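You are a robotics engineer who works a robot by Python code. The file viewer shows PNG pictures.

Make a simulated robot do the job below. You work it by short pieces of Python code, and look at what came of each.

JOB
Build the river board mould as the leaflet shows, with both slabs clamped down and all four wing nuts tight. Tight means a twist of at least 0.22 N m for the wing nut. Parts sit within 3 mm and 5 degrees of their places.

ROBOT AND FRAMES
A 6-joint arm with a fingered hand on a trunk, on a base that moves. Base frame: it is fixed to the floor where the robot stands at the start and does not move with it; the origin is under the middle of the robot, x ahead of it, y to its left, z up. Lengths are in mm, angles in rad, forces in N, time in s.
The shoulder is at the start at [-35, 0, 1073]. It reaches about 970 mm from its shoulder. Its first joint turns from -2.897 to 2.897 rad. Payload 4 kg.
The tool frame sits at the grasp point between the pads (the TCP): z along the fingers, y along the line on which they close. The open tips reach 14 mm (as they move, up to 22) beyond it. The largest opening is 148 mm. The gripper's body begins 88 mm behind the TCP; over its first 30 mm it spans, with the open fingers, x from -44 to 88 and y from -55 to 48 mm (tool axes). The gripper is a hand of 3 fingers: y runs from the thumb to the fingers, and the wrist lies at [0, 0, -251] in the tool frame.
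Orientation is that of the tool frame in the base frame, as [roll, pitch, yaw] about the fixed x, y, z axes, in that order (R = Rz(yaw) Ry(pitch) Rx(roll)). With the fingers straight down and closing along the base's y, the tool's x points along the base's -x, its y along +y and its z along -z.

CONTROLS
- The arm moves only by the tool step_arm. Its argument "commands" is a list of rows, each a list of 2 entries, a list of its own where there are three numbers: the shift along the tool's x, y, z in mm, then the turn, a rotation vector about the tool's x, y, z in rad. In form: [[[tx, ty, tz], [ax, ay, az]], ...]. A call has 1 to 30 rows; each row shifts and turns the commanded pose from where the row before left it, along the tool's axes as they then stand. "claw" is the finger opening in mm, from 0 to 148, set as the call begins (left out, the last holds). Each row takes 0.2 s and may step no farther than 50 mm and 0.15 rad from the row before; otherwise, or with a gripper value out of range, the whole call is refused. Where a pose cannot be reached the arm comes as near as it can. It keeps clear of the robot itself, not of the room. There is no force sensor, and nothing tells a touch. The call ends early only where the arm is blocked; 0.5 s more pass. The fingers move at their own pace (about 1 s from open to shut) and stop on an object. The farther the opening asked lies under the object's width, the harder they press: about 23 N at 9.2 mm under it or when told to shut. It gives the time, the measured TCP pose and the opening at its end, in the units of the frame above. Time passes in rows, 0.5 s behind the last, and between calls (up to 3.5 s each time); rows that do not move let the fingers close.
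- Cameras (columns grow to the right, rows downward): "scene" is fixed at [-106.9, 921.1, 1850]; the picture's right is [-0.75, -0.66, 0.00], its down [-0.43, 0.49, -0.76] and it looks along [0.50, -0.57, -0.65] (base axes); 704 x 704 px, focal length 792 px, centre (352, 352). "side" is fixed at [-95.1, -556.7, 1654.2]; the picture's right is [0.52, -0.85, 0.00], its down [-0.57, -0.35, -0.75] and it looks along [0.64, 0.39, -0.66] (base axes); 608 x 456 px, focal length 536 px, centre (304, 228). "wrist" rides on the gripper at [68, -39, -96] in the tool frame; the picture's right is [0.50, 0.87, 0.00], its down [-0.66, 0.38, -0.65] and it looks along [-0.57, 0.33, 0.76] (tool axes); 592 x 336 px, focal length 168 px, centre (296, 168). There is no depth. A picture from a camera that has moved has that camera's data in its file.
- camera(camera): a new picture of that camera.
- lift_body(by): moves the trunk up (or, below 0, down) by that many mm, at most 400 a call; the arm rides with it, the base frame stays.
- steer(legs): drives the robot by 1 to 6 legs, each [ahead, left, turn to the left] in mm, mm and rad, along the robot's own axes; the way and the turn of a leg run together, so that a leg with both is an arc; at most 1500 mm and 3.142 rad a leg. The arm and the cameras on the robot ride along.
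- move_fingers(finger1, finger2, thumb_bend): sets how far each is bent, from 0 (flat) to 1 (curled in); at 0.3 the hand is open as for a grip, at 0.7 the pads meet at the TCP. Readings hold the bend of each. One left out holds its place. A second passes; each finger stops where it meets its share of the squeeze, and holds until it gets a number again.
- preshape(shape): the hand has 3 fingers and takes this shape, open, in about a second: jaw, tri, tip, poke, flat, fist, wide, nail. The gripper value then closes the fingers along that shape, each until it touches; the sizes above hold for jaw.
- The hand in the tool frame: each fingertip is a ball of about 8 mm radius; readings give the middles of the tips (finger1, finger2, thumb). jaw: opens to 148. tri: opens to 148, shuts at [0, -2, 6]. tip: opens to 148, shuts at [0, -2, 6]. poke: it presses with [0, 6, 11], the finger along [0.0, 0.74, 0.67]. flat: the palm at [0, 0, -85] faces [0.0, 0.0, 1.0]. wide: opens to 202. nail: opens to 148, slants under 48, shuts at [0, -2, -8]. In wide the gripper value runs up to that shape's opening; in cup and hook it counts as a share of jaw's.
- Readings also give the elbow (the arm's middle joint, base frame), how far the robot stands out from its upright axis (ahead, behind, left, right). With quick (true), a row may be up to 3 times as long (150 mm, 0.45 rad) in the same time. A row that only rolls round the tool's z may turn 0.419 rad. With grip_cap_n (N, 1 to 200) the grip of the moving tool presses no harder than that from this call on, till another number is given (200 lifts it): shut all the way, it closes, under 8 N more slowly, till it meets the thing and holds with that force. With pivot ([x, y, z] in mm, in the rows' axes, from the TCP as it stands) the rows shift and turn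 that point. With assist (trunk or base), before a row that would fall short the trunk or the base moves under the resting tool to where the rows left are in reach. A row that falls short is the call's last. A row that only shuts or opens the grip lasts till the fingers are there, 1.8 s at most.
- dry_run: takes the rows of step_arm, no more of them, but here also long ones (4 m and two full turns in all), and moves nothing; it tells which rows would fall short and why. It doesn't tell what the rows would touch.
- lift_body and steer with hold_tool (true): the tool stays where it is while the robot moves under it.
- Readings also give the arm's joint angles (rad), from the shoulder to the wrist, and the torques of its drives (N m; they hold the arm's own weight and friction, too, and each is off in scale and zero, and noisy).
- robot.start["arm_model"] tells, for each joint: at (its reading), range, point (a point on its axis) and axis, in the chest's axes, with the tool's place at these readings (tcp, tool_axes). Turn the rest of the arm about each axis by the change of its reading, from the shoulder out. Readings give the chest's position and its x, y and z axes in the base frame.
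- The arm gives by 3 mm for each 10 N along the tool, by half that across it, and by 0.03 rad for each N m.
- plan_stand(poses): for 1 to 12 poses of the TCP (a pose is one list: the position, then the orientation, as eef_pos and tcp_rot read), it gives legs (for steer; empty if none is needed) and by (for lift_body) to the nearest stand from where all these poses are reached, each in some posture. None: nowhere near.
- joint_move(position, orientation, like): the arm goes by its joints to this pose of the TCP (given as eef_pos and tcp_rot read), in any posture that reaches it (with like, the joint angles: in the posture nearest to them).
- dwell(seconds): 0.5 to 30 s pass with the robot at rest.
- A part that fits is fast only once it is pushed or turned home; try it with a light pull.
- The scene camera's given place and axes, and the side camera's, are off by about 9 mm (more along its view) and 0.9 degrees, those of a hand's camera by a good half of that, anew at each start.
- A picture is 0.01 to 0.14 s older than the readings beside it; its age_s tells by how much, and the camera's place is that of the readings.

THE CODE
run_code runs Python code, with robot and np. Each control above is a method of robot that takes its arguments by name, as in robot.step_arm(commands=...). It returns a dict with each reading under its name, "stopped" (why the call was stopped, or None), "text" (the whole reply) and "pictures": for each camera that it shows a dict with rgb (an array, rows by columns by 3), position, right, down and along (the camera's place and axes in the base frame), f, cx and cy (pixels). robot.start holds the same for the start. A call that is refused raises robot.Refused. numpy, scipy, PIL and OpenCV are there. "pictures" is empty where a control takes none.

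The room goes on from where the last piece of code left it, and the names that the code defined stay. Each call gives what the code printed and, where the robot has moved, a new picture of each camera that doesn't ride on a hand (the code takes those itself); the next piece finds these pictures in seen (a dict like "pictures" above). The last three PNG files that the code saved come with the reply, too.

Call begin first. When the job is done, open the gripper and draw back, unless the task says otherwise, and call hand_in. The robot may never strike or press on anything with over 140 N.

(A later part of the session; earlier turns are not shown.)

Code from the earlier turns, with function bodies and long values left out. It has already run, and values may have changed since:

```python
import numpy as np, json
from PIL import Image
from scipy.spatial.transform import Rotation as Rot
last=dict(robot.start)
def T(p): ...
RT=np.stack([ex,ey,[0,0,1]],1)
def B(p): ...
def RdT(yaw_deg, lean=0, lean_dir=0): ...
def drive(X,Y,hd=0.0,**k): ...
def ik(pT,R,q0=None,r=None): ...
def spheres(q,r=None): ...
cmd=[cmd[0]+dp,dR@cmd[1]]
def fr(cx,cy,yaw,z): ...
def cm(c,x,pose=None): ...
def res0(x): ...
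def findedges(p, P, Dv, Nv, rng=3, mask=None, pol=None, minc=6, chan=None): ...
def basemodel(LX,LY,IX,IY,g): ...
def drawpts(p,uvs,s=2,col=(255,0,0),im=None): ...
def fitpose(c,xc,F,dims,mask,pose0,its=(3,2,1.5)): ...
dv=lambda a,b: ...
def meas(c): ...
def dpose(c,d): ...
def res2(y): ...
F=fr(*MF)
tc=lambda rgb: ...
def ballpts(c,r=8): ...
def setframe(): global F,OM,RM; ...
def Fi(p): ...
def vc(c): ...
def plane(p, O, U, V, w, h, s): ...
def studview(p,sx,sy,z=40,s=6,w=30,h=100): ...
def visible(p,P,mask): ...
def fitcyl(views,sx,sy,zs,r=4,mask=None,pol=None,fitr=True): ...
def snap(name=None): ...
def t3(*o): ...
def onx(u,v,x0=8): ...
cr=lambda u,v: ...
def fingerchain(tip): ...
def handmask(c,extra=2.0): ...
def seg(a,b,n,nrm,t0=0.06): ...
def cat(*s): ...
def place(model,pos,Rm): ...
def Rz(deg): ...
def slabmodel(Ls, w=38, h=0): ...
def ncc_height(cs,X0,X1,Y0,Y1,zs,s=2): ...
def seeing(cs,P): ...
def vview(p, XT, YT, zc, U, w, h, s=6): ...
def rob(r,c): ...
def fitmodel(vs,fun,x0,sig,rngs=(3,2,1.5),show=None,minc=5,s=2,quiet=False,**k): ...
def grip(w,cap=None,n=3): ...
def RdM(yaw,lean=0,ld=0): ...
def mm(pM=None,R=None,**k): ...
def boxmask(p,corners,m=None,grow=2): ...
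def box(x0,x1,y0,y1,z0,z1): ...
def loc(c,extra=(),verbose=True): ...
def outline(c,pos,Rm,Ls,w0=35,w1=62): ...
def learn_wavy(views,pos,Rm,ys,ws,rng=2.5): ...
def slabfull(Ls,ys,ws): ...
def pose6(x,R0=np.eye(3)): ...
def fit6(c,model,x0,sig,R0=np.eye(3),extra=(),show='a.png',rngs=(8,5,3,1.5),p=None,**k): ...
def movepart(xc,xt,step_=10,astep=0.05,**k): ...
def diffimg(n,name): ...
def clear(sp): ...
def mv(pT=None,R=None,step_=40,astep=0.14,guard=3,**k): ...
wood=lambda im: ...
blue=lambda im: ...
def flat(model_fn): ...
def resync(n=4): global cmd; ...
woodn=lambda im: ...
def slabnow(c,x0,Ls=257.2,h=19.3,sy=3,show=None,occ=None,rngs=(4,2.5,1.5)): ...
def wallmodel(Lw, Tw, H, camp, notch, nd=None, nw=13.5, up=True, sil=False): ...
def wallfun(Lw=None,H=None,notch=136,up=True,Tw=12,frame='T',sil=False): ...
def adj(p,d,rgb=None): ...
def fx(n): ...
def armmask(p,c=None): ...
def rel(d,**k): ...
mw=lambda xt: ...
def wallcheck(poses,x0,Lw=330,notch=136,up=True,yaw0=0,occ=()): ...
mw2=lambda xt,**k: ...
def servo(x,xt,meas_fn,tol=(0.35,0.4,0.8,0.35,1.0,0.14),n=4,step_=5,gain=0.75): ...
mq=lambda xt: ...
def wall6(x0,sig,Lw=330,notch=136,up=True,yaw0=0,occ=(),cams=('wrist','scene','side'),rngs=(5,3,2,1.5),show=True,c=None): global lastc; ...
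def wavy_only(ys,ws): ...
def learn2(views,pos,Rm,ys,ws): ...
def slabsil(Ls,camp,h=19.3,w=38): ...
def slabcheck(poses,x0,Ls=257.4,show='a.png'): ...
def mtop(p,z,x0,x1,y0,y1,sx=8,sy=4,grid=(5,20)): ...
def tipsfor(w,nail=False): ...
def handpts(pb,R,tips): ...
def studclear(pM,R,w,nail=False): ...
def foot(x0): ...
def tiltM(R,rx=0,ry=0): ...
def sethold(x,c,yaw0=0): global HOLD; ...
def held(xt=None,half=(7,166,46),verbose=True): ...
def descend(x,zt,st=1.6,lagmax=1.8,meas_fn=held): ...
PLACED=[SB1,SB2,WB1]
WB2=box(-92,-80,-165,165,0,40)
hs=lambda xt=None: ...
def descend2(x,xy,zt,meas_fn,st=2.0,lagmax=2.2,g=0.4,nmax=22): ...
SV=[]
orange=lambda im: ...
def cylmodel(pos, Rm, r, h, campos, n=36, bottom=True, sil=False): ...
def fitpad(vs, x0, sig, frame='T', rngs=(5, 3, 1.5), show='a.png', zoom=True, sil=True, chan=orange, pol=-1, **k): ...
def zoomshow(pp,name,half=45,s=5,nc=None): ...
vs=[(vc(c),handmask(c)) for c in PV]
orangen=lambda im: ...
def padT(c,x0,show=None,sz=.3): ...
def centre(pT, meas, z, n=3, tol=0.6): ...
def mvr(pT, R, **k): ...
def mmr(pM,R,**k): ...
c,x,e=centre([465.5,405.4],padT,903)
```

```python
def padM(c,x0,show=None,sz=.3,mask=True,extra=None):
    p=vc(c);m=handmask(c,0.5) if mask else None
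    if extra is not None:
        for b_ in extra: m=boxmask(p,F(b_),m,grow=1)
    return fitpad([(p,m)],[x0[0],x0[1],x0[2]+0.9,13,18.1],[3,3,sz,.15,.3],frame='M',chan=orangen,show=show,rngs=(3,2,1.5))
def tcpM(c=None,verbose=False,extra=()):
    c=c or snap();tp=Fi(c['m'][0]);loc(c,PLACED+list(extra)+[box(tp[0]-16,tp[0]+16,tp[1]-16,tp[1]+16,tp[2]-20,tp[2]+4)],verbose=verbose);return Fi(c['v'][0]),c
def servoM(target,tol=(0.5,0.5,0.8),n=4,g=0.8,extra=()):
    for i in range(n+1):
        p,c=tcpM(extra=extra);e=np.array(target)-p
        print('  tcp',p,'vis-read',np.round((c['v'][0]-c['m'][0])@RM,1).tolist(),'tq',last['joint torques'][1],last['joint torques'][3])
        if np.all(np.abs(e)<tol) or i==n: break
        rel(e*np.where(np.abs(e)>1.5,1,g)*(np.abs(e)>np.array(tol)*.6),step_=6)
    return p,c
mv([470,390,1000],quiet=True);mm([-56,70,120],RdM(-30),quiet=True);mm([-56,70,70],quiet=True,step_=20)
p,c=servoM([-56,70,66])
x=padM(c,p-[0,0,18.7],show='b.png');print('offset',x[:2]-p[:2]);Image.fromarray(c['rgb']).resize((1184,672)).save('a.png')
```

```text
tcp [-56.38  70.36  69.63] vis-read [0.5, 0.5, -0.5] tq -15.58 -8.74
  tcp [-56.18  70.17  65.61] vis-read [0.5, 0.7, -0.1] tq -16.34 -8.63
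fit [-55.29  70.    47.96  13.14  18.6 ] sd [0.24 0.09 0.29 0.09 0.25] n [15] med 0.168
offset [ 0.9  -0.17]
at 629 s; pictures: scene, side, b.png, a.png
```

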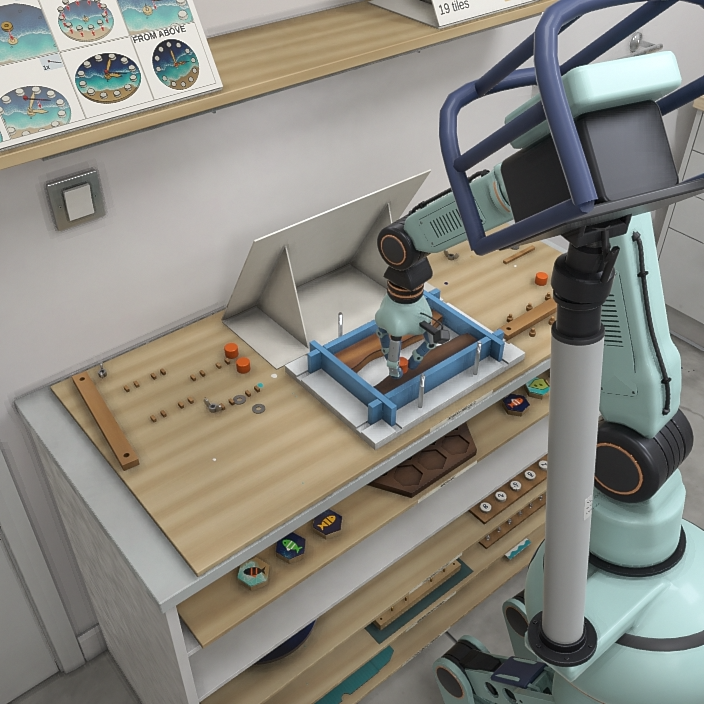

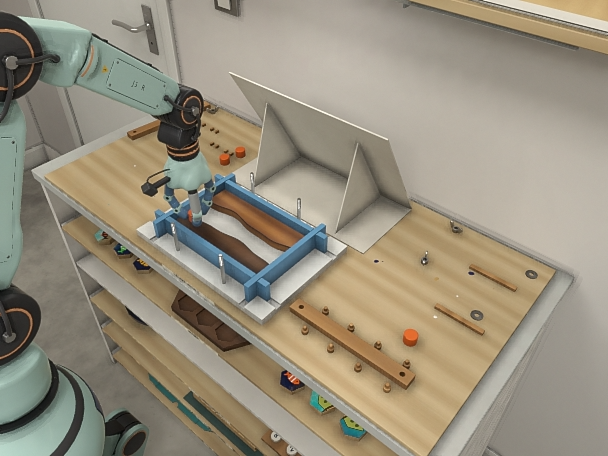

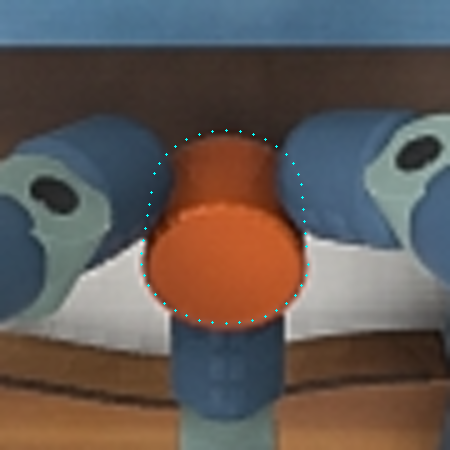

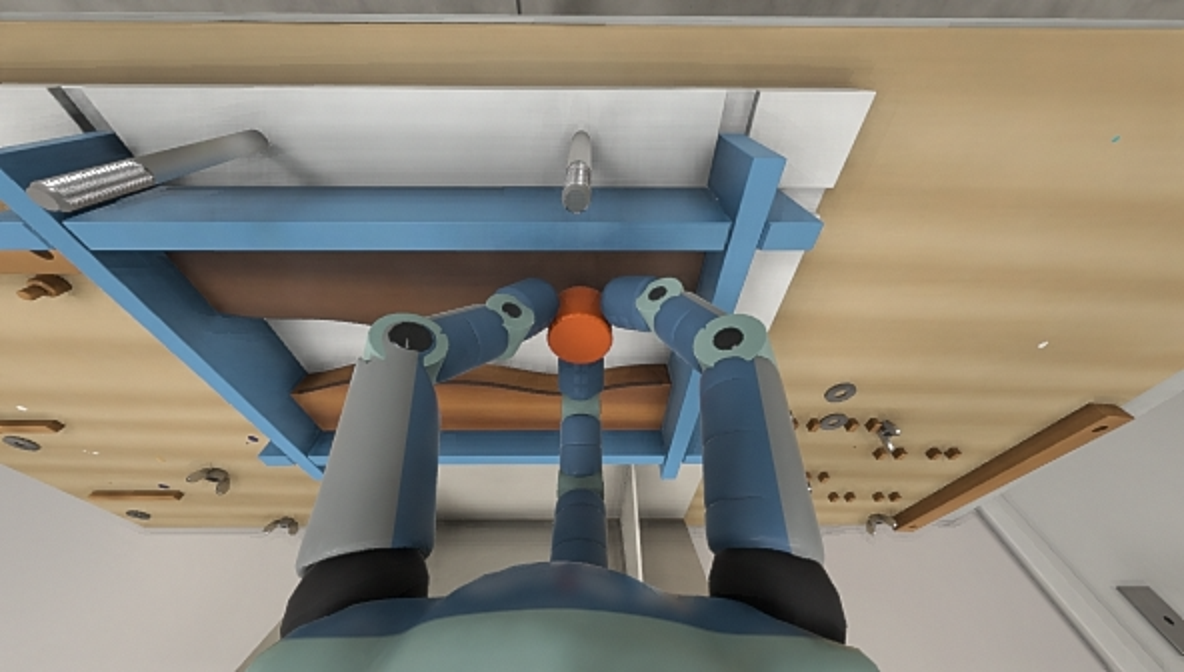

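```python
def setdown(xy,z0,zc,st=1.2,lagmax=1.2,nmax=8):
    # from z0, step down until the measured height stops following (contact near zc)
    p,c=servoM([xy[0],xy[1],z0],n=3);zcmd=p[2];hist=[]
    for i in range(nmax):
        e=np.clip((np.array(xy)-p[:2])*.4,-.4,.4) if p[2]>zc+1.5 else [0,0]
        rel([e[0],e[1],-st],step_=2);zcmd-=st;p,c=tcpM()
        print('  tcp',p,'lag',round(p[2]-zcmd,2),'tq',last['joint torques'][1],last['joint torques'][3])
        if p[2]-zcmd>lagmax and p[2]<zc+2 or zcmd<zc-1.5: break
    return p,c
rel([-0.8,0,-22],step_=8)
p,c=setdown([-57,70.1],42,38.2)
grip(28);grip(34,n=2);rel([0,0,35],step_=10);grip(70,n=2)
p,c=tcpM();x=padM(c,[-56,70,19.3],show='b.png',extra=[WB2])
```

```text
tcp [-56.53  69.62  42.3 ] vis-read [0.4, 1.1, -0.5] tq -16.58 -8.14
  tcp [-56.5   69.69  41.24] lag 0.14 tq -16.0 -8.36
  tcp [-57.17  69.13  40.61] lag 0.71 tq -15.79 -8.45
  tcp [-57.67  69.73  39.75] lag 1.05 tq -15.44 -8.04
  tcp [-56.86  70.48  38.92] lag 1.41 tq -14.62 -6.91
grip 28.4 [[16.7, 10.1, 5.9], [-18.9, 10.4, 4.9], [-0.7, -21.1, 5.6]] 
grip 35.0 [[20.1, 11.7, 5.5], [-21.2, 11.3, 5.3], [0.5, -22.7, 5.7]] 
grip 69.9 [[37.1, 21.0, 6.9], [-36.7, 22.0, 5.9], [0.8, -41.9, 5.9]] 
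fit [-55.67  68.37  20.28  13.1   18.44] sd [0.24 0.07 0.29 0.07 0.26] n [34] med 0.229
at 636 s; pictures: scene, side, b.png
```

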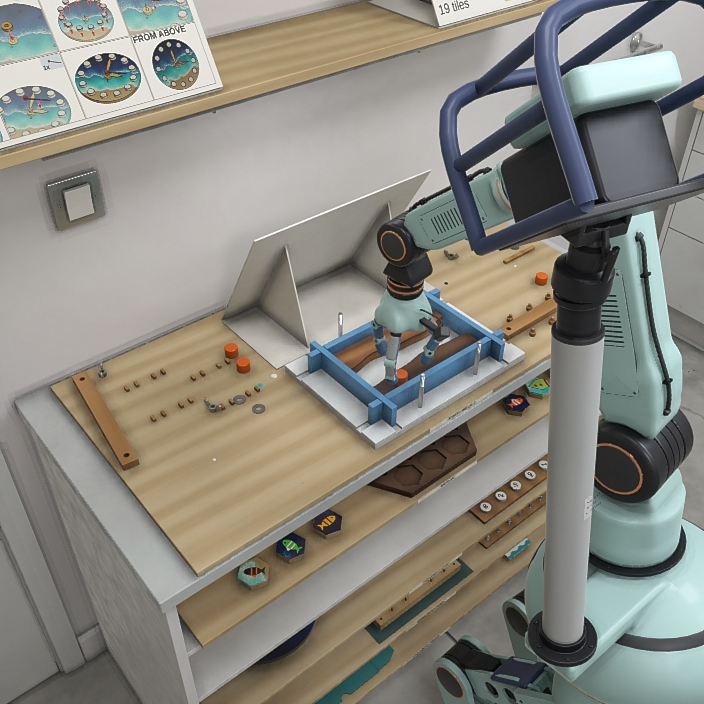

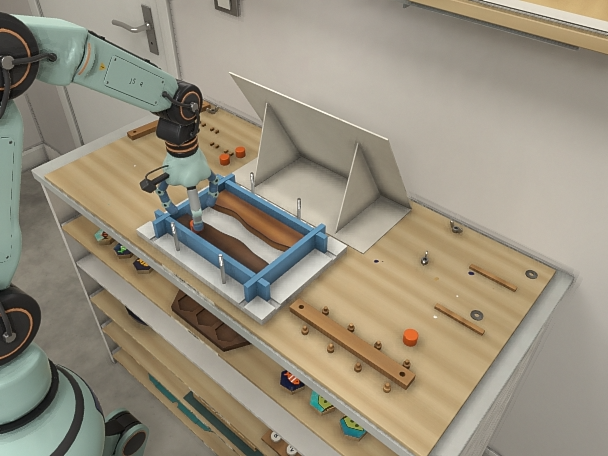

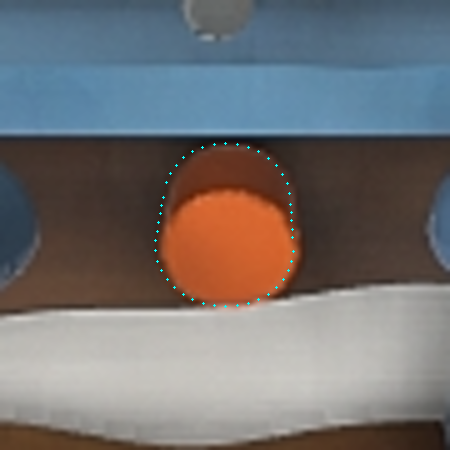

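```python
def circ(r,n=36):
    a=np.arange(n)*2*np.pi/n;e=np.stack([np.cos(a),np.sin(a),0*a],1);return e*r,np.stack([-np.sin(a),np.cos(a),0*a],1),e
def fitcirc(vs,x0,sig,frame='M',chan=None,pol=None,show='b.png',rngs=(3,2,1.5),n=36,minc=3,**k):
    pr=(lambda x:(B(x[:3]),RT)) if frame=='T' else (lambda x:(F(x[:3]),RM))
    fun=lambda x,p:place(circ(x[3],n),*pr(x))
    x=fitmodel(vs,fun,x0,sig,rngs,chan=chan,pol=pol,minc=minc,**k)
    if show: zoomshow([(p,fun(x,p)[0]) for p,m in vs],show)
    return x
red=lambda im: im[...,0]-im[...,2]
vs=[]
for yaw in (-30,-120,50):
    mmr([-56,70,100],RdM(yaw),quiet=True,claw=90);p,c=tcpM();vs.append((vc(c),handmask(c)))
x=fitcirc(vs,[-56,69.5,39.5,12.5],[3,3,2,1],chan=red,pol=-1)
for v in vs: fitcirc([v],x,[3,3,.05,1],chan=red,pol=-1,show=None)
```

```text
fit [-56.52  69.28  39.86  13.04] sd [0.04 0.03 0.07 0.02] n [36, 36, 36] med 0.072
fit [-56.32  69.29  39.86  13.  ] sd [0.07 0.06 0.05 0.04] n [36] med 0.067
fit [-56.55  69.33  39.86  13.05] sd [0.06 0.06 0.05 0.04] n [36] med 0.04
fit [-56.62  69.22  39.86  13.05] sd [0.06 0.06 0.05 0.04] n [36] med 0.061
at 645 s; pictures: scene, side, b.png
```

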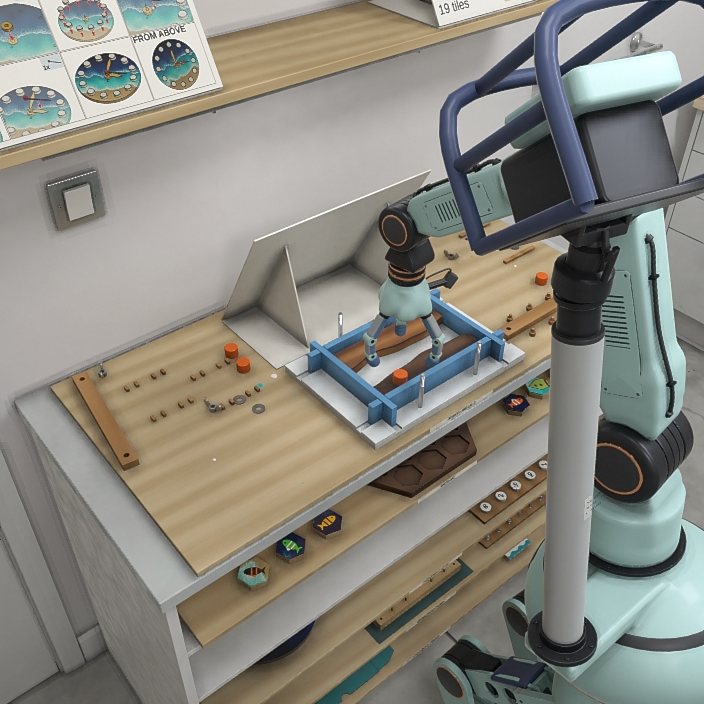

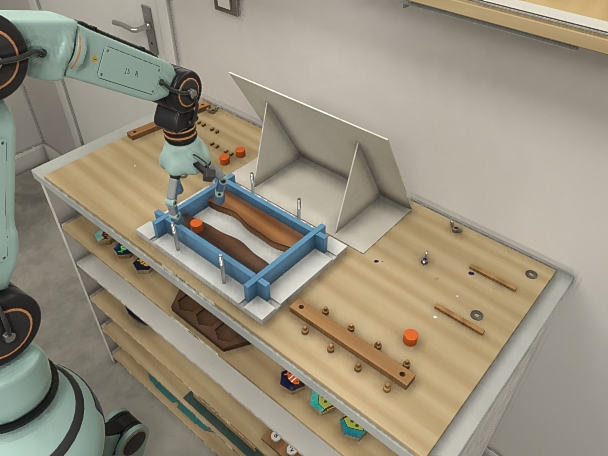

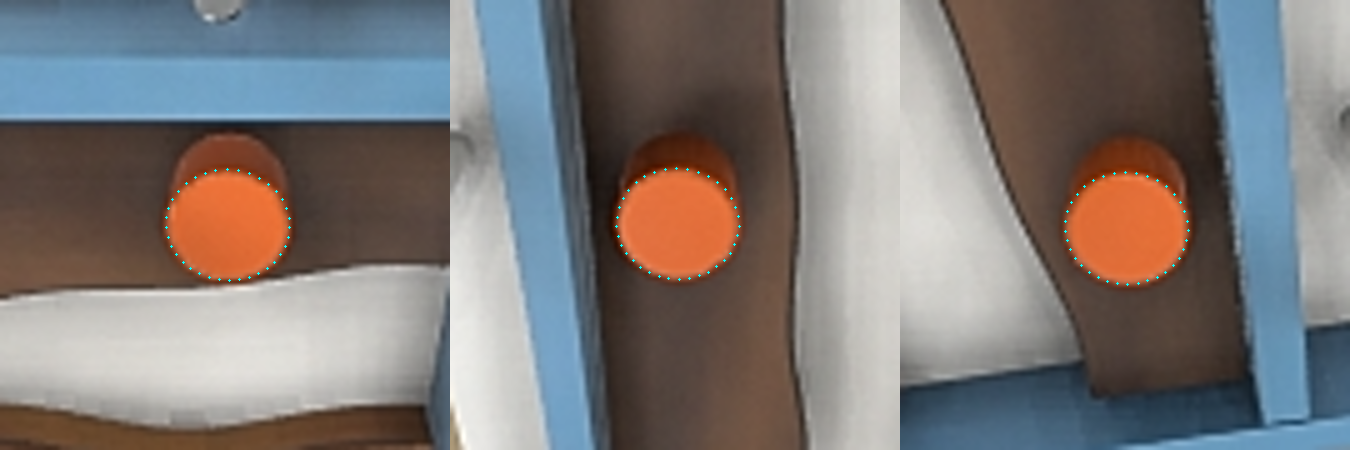

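```python
PB1=box(-70,-43,56,83,19,41);PLACED.append(PB1)
vs=[(vc(c),handmask(c)) for c in SV]
pA=fitpad(vs[:3],[731,337,860.8,13,18],[4,4,1,.2,.3],chan=orange,show=None)
pB=fitpad(vs[:3],[780,332,860.8,13,18],[4,4,1,.2,.3],chan=orange,show=None)
mmr([-40,120,170],RdM(-30),quiet=True,claw=42)
drive(112,350);resync()
for P_ in (pA,pB):
  for lean,ld in ((8,-60),(12,-45),(12,-70),(15,-45)):
    for z in (879,930):
        R=RdT(ld-30,lean,ld);p_=np.array([P_[0],P_[1],879])-T(R[:,2])*(z-879);q,e=ik(p_,R);print(lean,ld,z,round(e,1),clear(spheres(q)),np.round(q[[1,3,5]],2))
```

```text
fit [730.17 335.83 864.57  12.33  17.98] sd [0.06 0.08 0.15 0.04 0.17] n [46, 46, 46] med 0.126
fit [780.13 330.24 864.83  12.2   18.03] sd [0.1  0.1  0.17 0.05 0.17] n [46, 46, 21] med 0.117
base [116.526, 353.7, 0.006] None
t 650.1 T [ 516.6  453.8 1047. ] z-axis [-0.002, 0.0, -1.0] yaw -29.1 w 43.6 q [-0.257, 0.047, 0.0, 1.77, -0.051, 1.154, -0.785] stopped None
resync [-0.14 -1.1   2.1  -2.09 -0.12  0.69] [0.66 0.71 0.64 1.71 1.76 2.53]
8 -60 879 0.0 {'card': (20, 'hand-251'), 'wall': (153, 'hand-90'), 'shelf': (157, 'fore')} [0.69 1.19 1.01]
8 -60 930 0.0 {'card': (28, 'hand-120'), 'wall': (156, 'hand-90'), 'shelf': (122, 'fore')} [0.63 1.17 1.11]
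12 -45 879 0.0 {'card': (33, 'hand-251'), 'wall': (157, 'hand-55'), 'shelf': (162, 'fore')} [0.64 1.3  0.88]
12 -45 930 0.0 {'card': (39, 'hand-120'), 'wall': (165, 'hand-55'), 'shelf': (129, 'fore')} [0.56 1.3  0.97]
12 -70 879 0.0 {'card': (38, 'hand-251'), 'wall': (153, 'hand-90'), 'shelf': (160, 'fore')} [0.7  1.2  1.02]
12 -70 930 0.0 {'card': (39, 'hand-120'), 'wall': (156, 'hand-90'), 'shelf': (125, 'fore')} [0.63 1.17 1.11]
15 -45 879 0.0 {'card': (45, 'hand-251'), 'wall': (159, 'hand-55'), 'shelf': (166, 'fore')} [0.62 1.35 0.83]
15 -45 930 0.0 {'card': (48, 'hand-120'), 'wall': (169, 'hand-55'), 'shelf': (134, 'fore')} [0.54 1.35 0.91]
8 -60 879 0.0 {'card': (6, 'hand-120'), 'wall': (103, 'hand-90'), 'shelf': (161, 'fore')} [0.87 0.85 1.18]
8 -60 930 0.0 {'card': (4, 'hand-120'), 'wall': (106, 'hand-90'), 'shelf': (122, 'fore')} [0.81 0.81 1.28]
12 -45 879 0.0 {'card': (14, 'hand-120'), 'wall': (108, 'hand-55'), 'shelf': (160, 'fore')} [0.8  1.   1.03]
12 -45 930 0.0 {'card': (12, 'hand-120'), 'wall': (115, 'hand-55'), 'shelf': (122, 'fore')} [0.72 1.   1.1 ]
12 -70 879 0.0 {'card': (14, 'hand-120'), 'wall': (103, 'hand-90'), 'shelf': (163, 'fore')} [0.87 0.85 1.19]
12 -70 930 0.0 {'card': (15, 'hand-90'), 'wall': (106, 'hand-90'), 'shelf': (125, 'fore')} [0.82 0.81 1.28]
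15 -45 879 0.0 {'card': (20, 'hand-120'), 'wall': (110, 'hand-55'), 'shelf': (162, 'fore')} [0.77 1.06 0.96]
15 -45 930 0.0 {'card': (19, 'hand-90'), 'wall': (119, 'hand-55'), 'shelf': (125, 'fore')} [0.69 1.07 1.04]
at 654 s; pictures: scene, side
```

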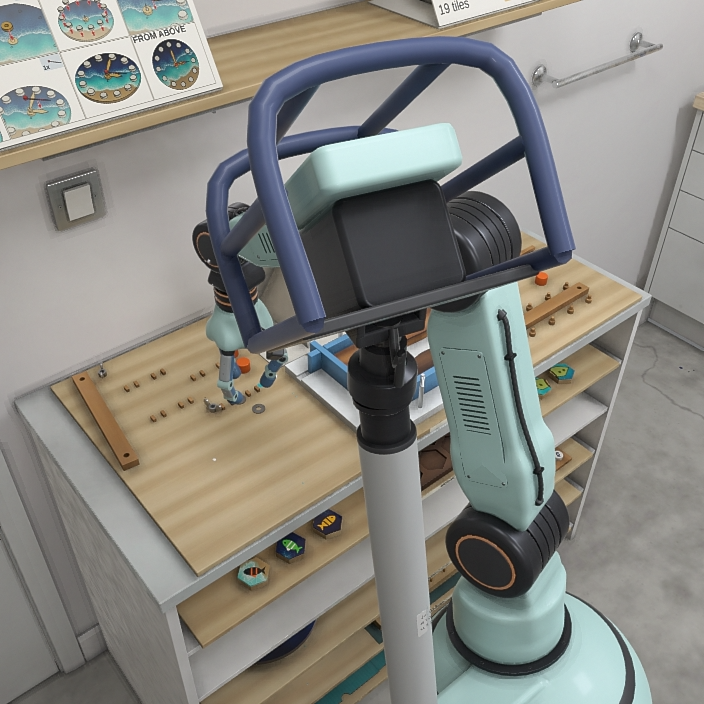

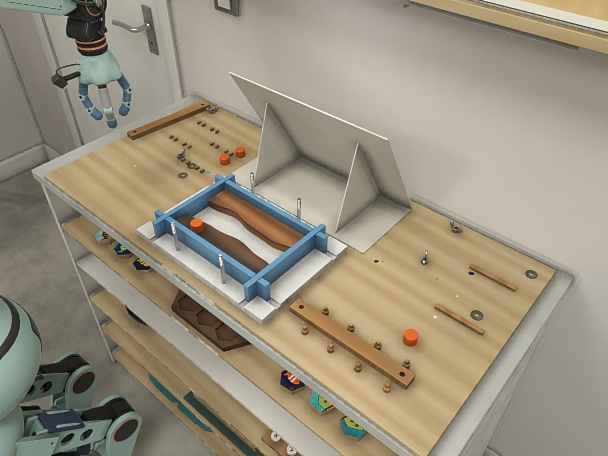

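```python
def padtop(c,x0,show='b.png'):
    return fitcirc([(vc(c),handmask(c))],[x0[0],x0[1],880.7,13],[4,4,.1,.3],frame='T',chan=None,pol=None,rngs=(4,2.5,1.5),show=show)
RA=RdT(-90,8,-60)
mvr([680,400,990],RA,quiet=True)
mv([730.5,336,905],step_=20)
c=snap('a.png');x=padtop(c,[730.8,335.5]);print(T(c['m'][0]))
```

```text
mv [730.5 336.  905. ] err [ 1.47  0.96 -3.1 ] [ 3.82  0.54 -1.84] w 43.6 q [-0.02, 0.67, 0.0, 1.16, -0.14, 1.06, 0.09] 
fit [730.79 335.06 880.69  12.58] sd [0.08 0.1  0.1  0.05] n [36] med 0.125
[731.75 336.4  902.82]
at 658 s; pictures: scene, side, a.png, b.png
```

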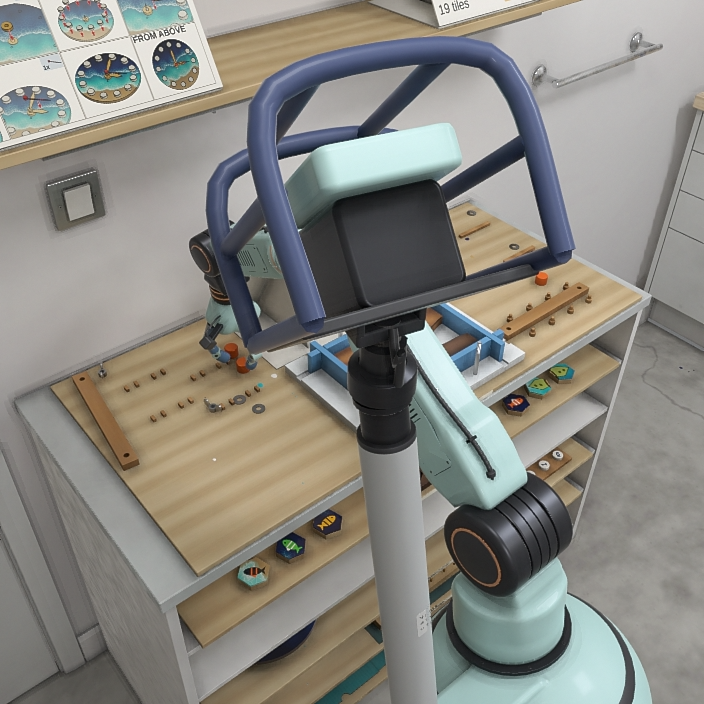

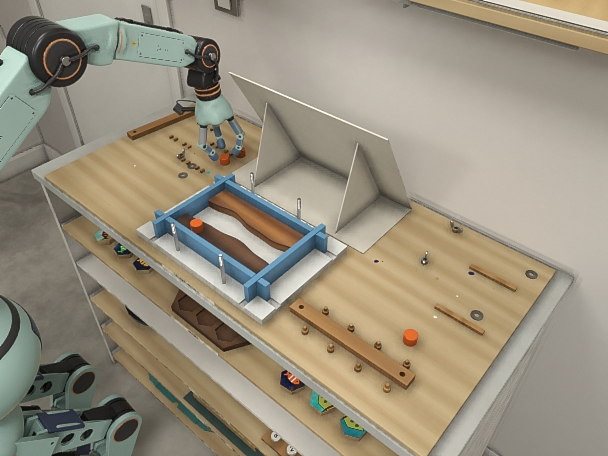

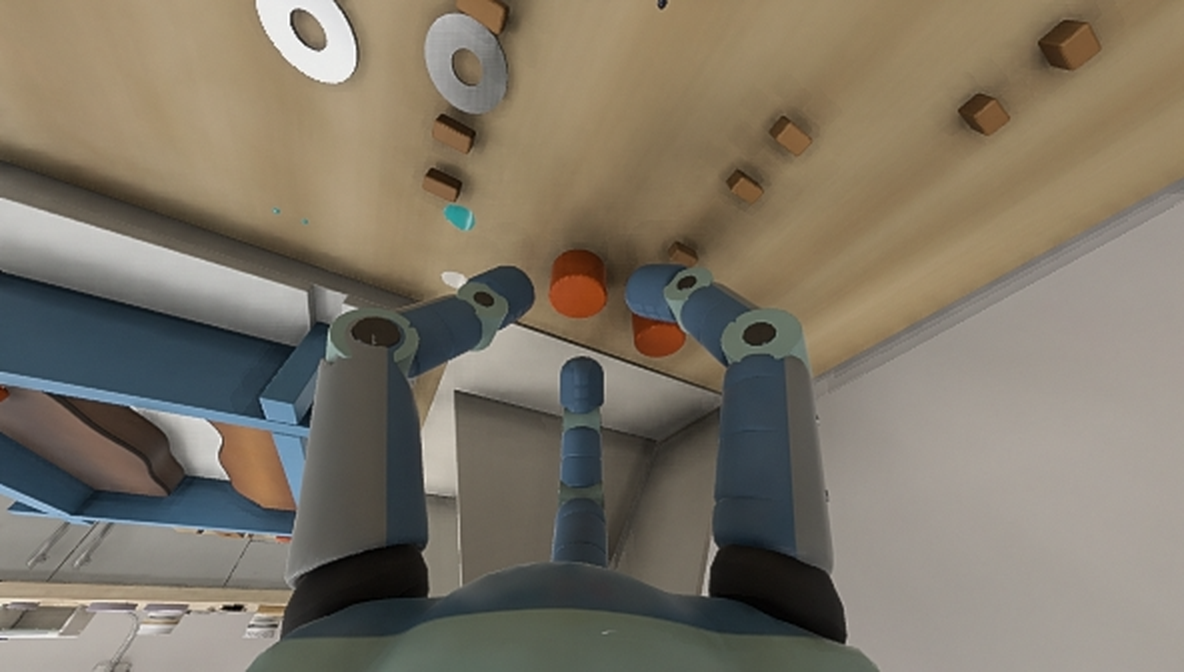

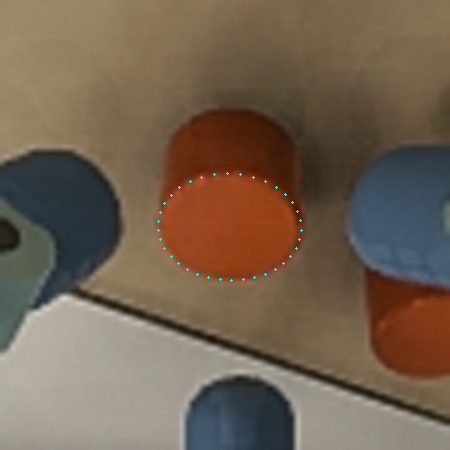

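```python
def pickpad(x,c,zt=873.3):
    R=cmd[1];tgt=np.r_[x[:2],zt]-6*T(R[:,2]);e=tgt-T(c['m'][0])
    mv(T(cmd[0])+[e[0],e[1],0],quiet=True);mv(T(cmd[0])+[0,0,e[2]],step_=8,quiet=True);c=snap();print('at',T(c['m'][0]),'want',tgt)
    hz=T(c['m'][0])[2]-860.3
    grip(30,cap=10);grip(17,n=5);mv(T(cmd[0])+[0,0,30],step_=8,quiet=True);return hz
def padinhand(c,hz,show='b.png'):
    tp,tR=c['v'];p0=Fi(tp+6*tR[:,2]);x=fitcirc([(vc(c),None)],[p0[0],p0[1],Fi(tp)[2]-hz+20.4,12.8],[2,2,.1,.3],show=show,rngs=(2.5,1.5));return x[:2]-Fi(tp)[:2]
hz=pickpad(x,c);print(hz)
mv([660,380,1000],quiet=True);mm([56,70,120],RdM(-90,8,-60),quiet=True);mm([56,70,68],quiet=True,step_=20)
p,c=servoM([55.5,70.7,66],n=2);off=padinhand(c,hz);print(off);Image.fromarray(c['rgb']).resize((1184,672)).save('a.png')
```

```text
at [729.91 336.85 879.57] want [730.38 335.79 879.24]
grip 29.2 [[19.5, 11.6, 6.4], [-20.4, 11.5, 5.6], [0.3, -22.9, 6.5]] 
grip 23.6 [[15.9, 8.4, 5.8], [-16.1, 9.2, 5.5], [-0.4, -18.1, 4.6]] 
19.266706605528043
  tcp [55.1  70.67 68.08] vis-read [-0.2, 0.4, -0.5] tq -20.39 -10.08
  tcp [56.19 71.53 66.02] vis-read [0.4, 0.2, -0.0] tq -20.58 -10.28
  tcp [55.2  70.17 64.4 ] vis-read [0.5, 0.9, -0.6] tq -20.52 -9.71
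fit [56.25 67.69 65.54 12.8 ] sd [0.09 0.12 0.1  0.05] n [36] med 0.16
[ 1.05 -2.48]
at 669 s; pictures: scene, side, b.png, a.png
```

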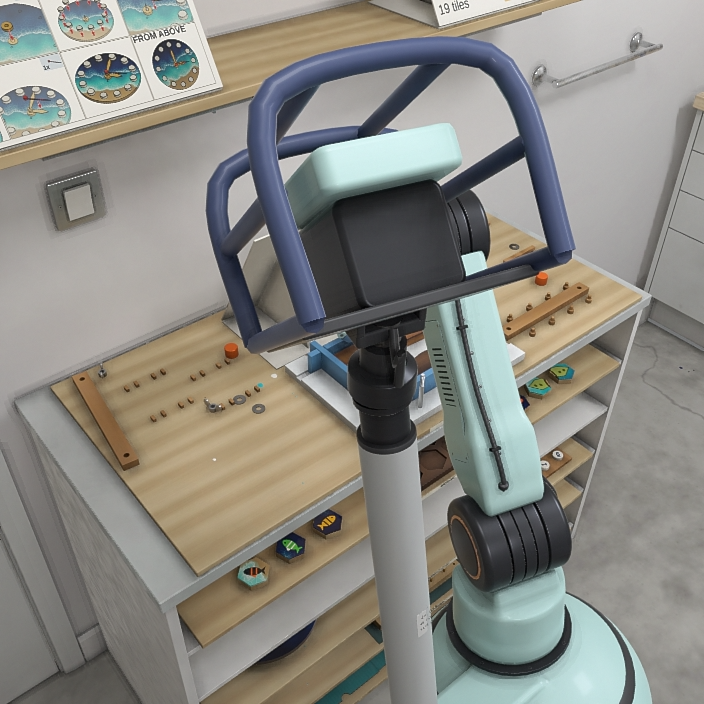

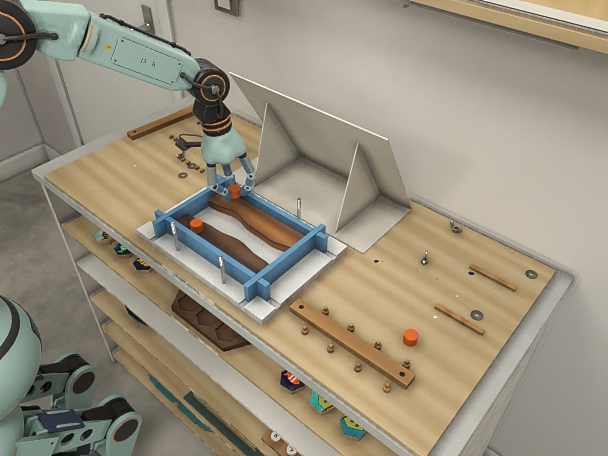

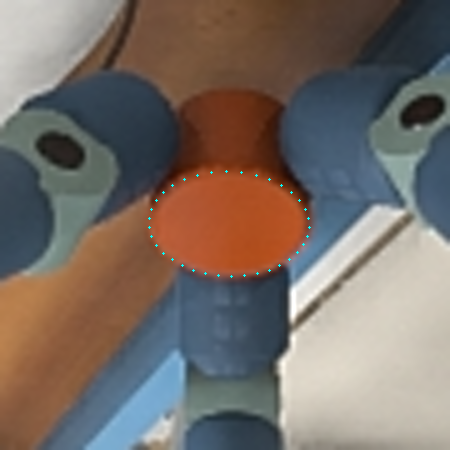

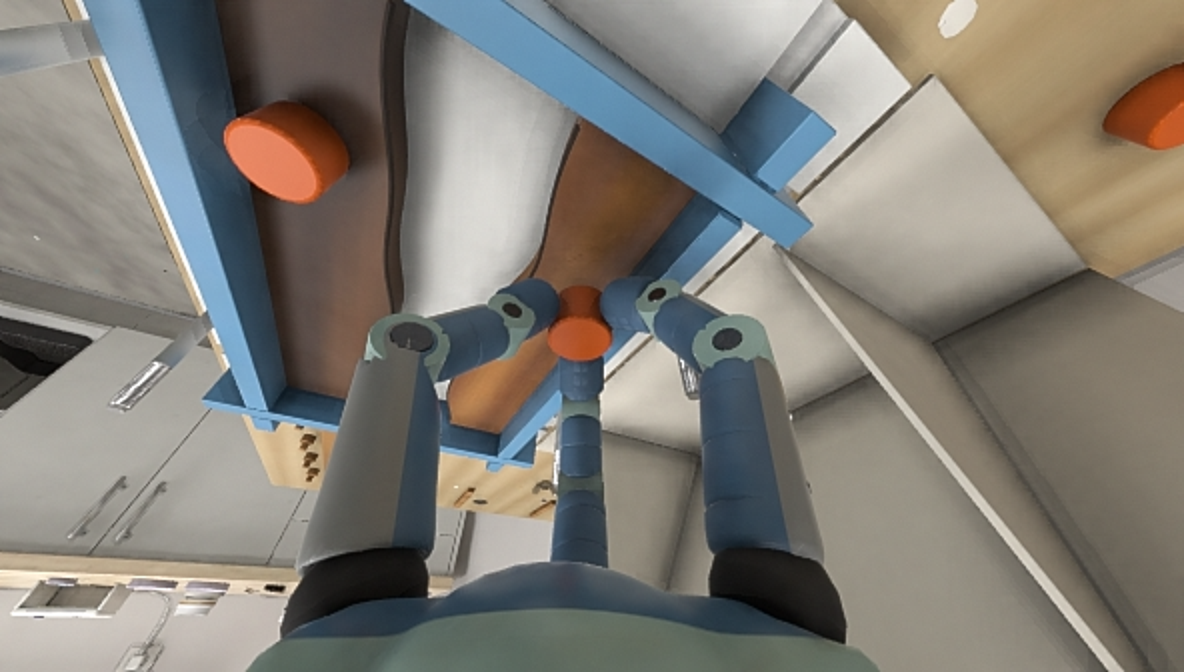

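```python
def padcheck(xy,yaws,z=100,lean=(0,0)):
    vs=[]
    for yaw in yaws:
        mmr([xy[0],xy[1],z],RdM(yaw,*lean),quiet=True,claw=90);p,c=tcpM();vs.append((vc(c),handmask(c)))
    return fitcirc(vs,[xy[0],xy[1],39.9,13],[3,3,1,.3],chan=None,pol=None,rngs=(3,2,1.5))
rel([0,1,-21],step_=8)
p,c=setdown([55.3,71.4],42.5,38.7)
grip(28);grip(34,n=2);rel([0,0,35],step_=10)
x=padcheck([56,70],(-90,0))
```

```text
tcp [55.53 71.62 43.03] vis-read [0.0, 0.3, 0.4] tq -22.17 -10.2
  tcp [55.21 71.66 42.41] lag 0.58 tq -21.25 -9.45
  tcp [55.34 70.32 41.21] lag 0.58 tq -21.47 -9.47
  tcp [56.02 70.86 40.51] lag 1.08 tq -21.03 -9.23
  tcp [55.11 71.53 39.23] lag 1.0 tq -21.58 -9.64
  tcp [54.79 70.64 38.82] lag 1.79 tq -20.91 -9.02
grip 27.4 [[17.8, 11.0, 5.2], [-18.6, 9.5, 4.1], [-0.9, -21.3, 6.7]] 
grip 33.8 [[20.0, 11.7, 4.9], [-21.3, 10.7, 4.9], [0.9, -23.3, 6.4]] 
fit [55.4  70.08 39.9  12.64] sd [0.06 0.05 0.12 0.03] n [36, 36] med 0.139
at 679 s; pictures: scene, side, b.png
```

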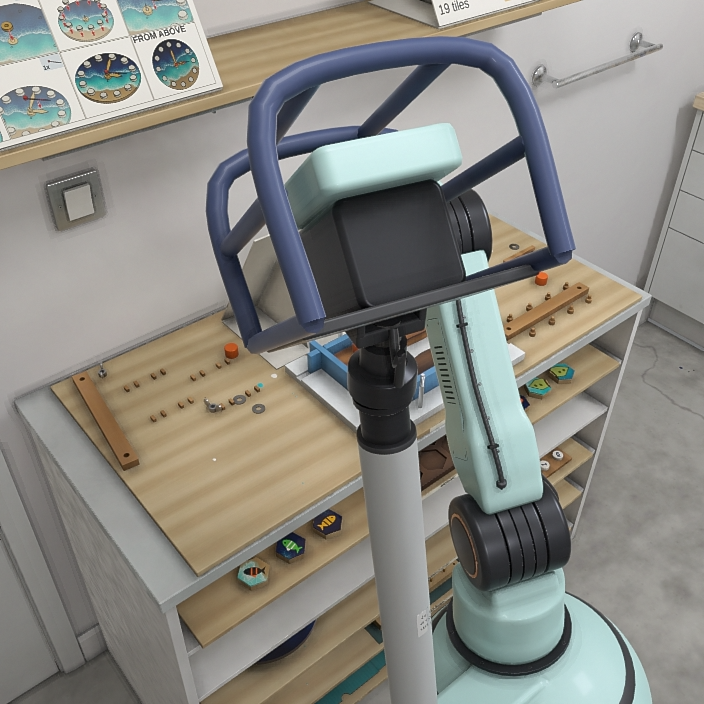

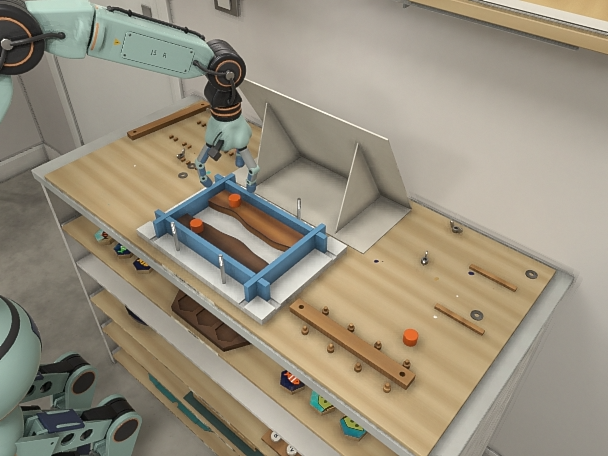

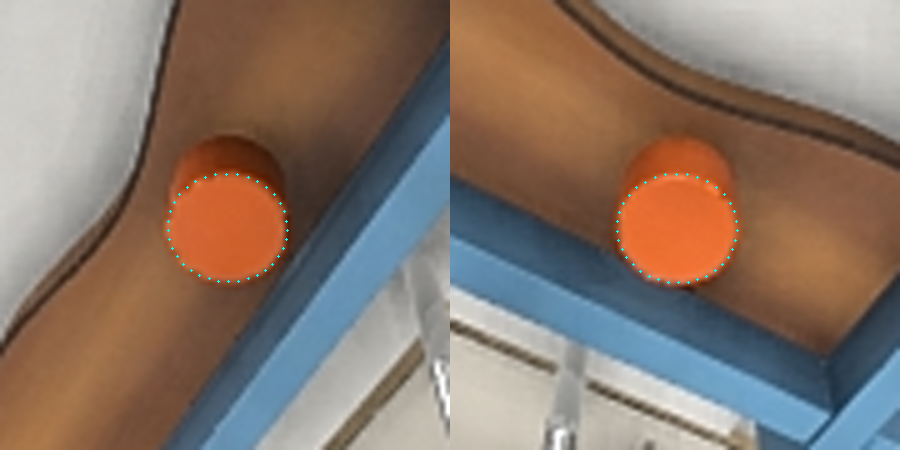

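```python
PB2=box(42,69,56,83,19,41);PLACED.append(PB2)
RB=RdT(-80,13,-50)
mvr([660,370,1000],RB,quiet=True,claw=42)
mv([745,372,940],quiet=True);mv([779.5,332,905],step_=15)
c=snap('a.png');x=padtop(c,[780.5,330]);print(T(c['m'][0]),clear(spheres(last['joint angles'])))
```

```text
mv [779.5 332.  905. ] err [-0.05  2.18  0.  ] [ 3.13 -0.15 -3.11] w 43.1 q [-0.03, 0.77, 0.0, 0.97, -0.21, 1.08, -0.05] 
fit [782.13 329.98 880.7   12.82] sd [0.09 0.11 0.1  0.04] n [36] med 0.087
[779.58 333.16 904.48] {'card': (12, 'hand-120'), 'wall': (107, 'hand-55'), 'shelf': (142, 'fore')}
at 684 s; pictures: scene, side, a.png, b.png
```

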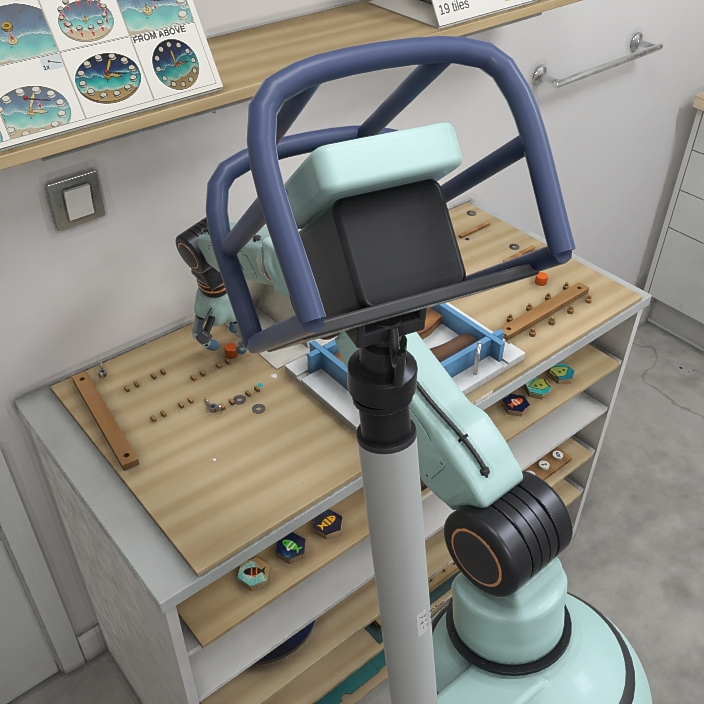

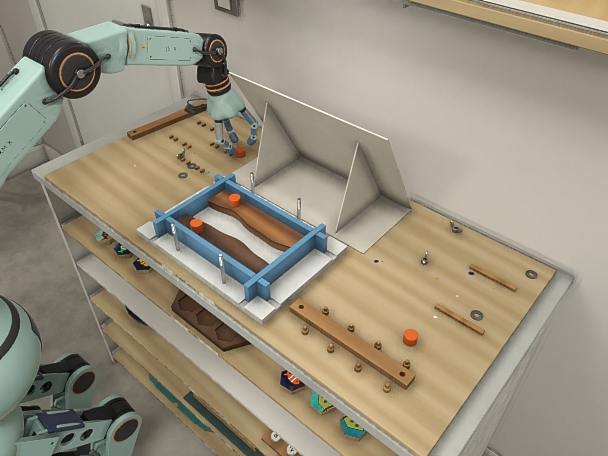

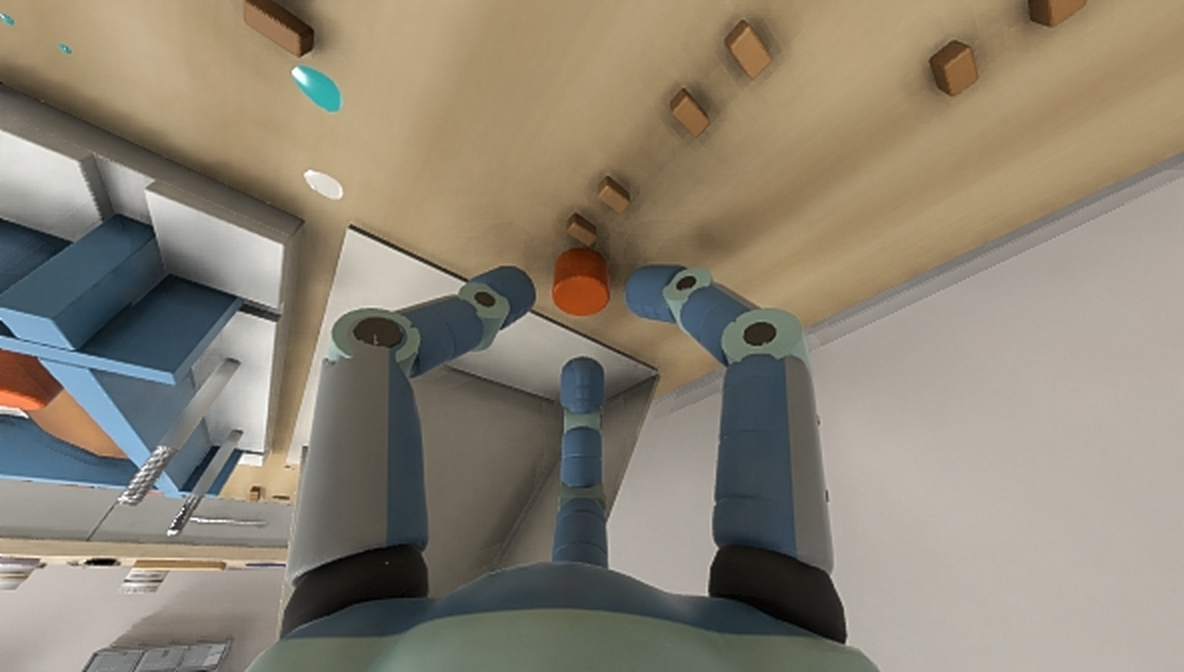

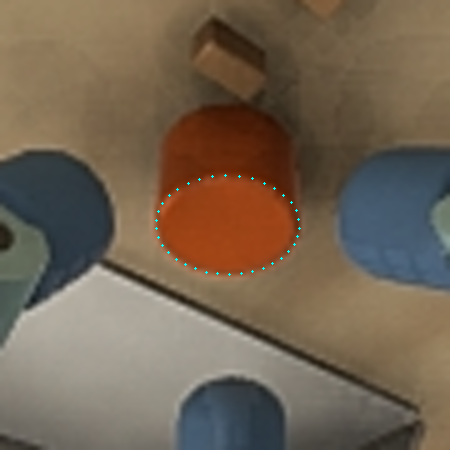

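```python
hz=pickpad(np.array([781.6,330.5]),c,zt=873.5);print(hz)
mv([745,372,945],quiet=True,step_=20);mv([620,370,1010],quiet=True)
mm([30,0,130],RdM(-90,13,-60),quiet=True);mm([55,-68.5,110],quiet=True);mm([55,-68.5,68],quiet=True,step_=20)
p,c=servoM([55.2,-68.5,66],n=2);off=padinhand(c,hz);print(off);Image.fromarray(c['rgb']).resize((1184,672)).save('a.png')
```

```text
at [781.36 331.11 880.2 ] want [780.73 331.53 879.35]
grip 32.1 [[16.3, 8.5, 3.3], [-16.6, 9.1, 2.0], [0.4, -19.8, 4.7]] 
grip 30.2 [[15.3, 9.3, 3.7], [-16.5, 9.0, 3.8], [0.4, -19.8, 4.7]] 
19.90383615046221
  tcp [ 54.64 -68.49  66.28] vis-read [-0.0, -0.0, -0.0] tq -24.26 -9.62
  tcp [ 54.44 -68.29  66.33] vis-read [-0.2, -0.0, -0.2] tq -23.6 -10.25
  tcp [ 54.44 -68.29  66.33] vis-read [-0.2, -0.0, -0.2] tq -22.56 -10.35
fit [ 54.98 -71.41  66.84  13.64] sd [0.11 0.15 0.1  0.06] n [36] med 0.223
[ 0.54 -3.12]
at 696 s; pictures: scene, side, b.png, a.png
```

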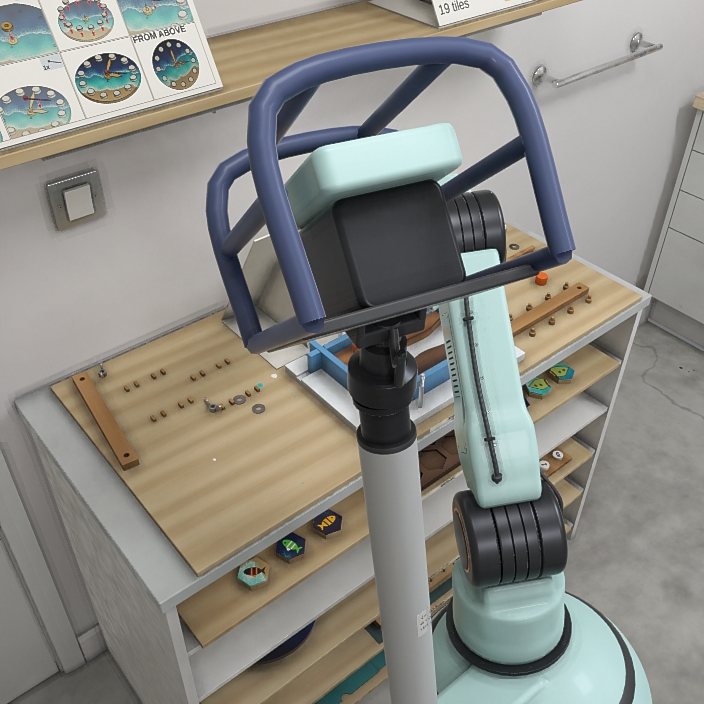

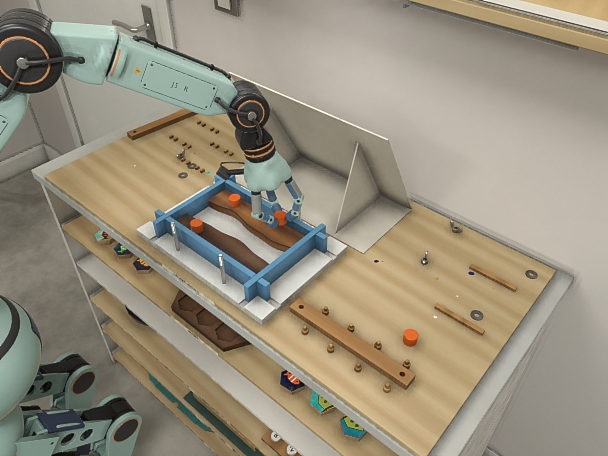

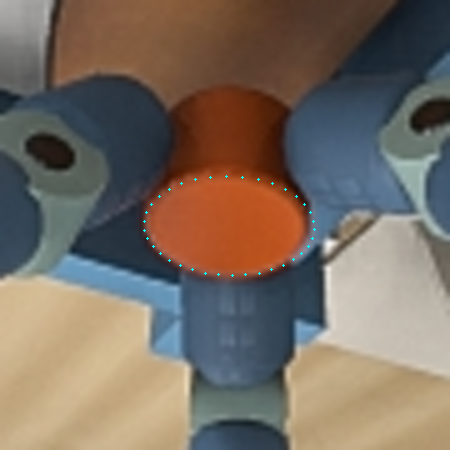

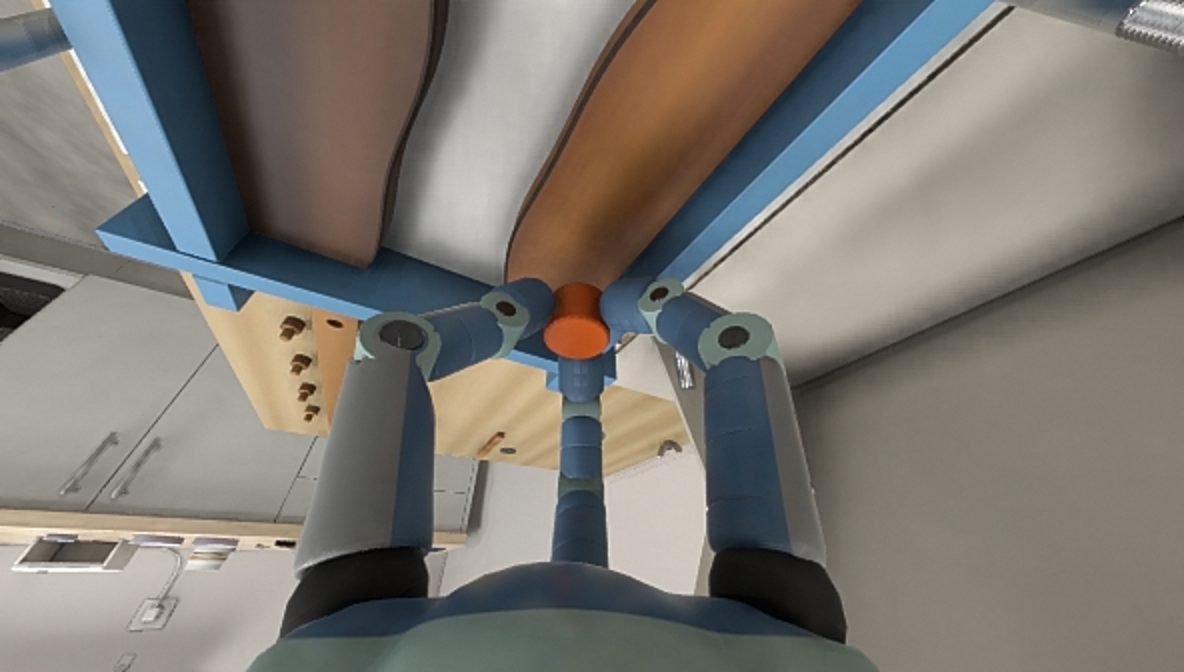

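```python
rel([1,-0.3,-22],step_=8)
p,c=setdown([55.8,-68.7],43,39.2)
grip(34);grip(38,n=2);rel([0,0,35],step_=10)
x=padcheck([56,-70],(-90,-20),lean=(8,-40))
```

```text
tcp [ 55.76 -68.89  46.12] vis-read [0.0, 0.0, 0.0] tq -22.75 -10.65
  tcp [ 56.14 -69.79  42.09] vis-read [0.0, 0.0, 0.0] tq -23.6 -9.66
  tcp [ 55.05 -67.    43.27] vis-read [0.0, 0.0, 0.0] tq -23.23 -9.55
  tcp [ 56.12 -69.15  43.47] vis-read [0.0, 0.0, 0.0] tq -22.91 -10.19
  tcp [ 55.82 -69.35  42.44] lag 0.17 tq -23.32 -9.46
  tcp [ 56.99 -69.19  40.01] lag -1.06 tq -22.79 -10.11
  tcp [ 55.61 -68.22  40.03] lag 0.16 tq -23.36 -10.3
  tcp [ 56.81 -68.58  38.74] lag 0.07 tq -23.03 -9.32
  tcp [ 56.84 -68.59  38.33] lag 0.86 tq -21.03 -7.52
grip 33.7 [[17.1, 8.8, 4.5], [-18.0, 10.5, 4.3], [0.0, -20.7, 3.8]] 
grip 38.6 [[19.2, 10.8, 4.2], [-19.2, 9.8, 3.5], [-0.1, -24.1, 4.2]] 
fit [ 55.21 -70.45  39.88  12.73] sd [0.07 0.05 0.13 0.03] n [36, 36] med 0.11
at 707 s; pictures: scene, side, b.png
```

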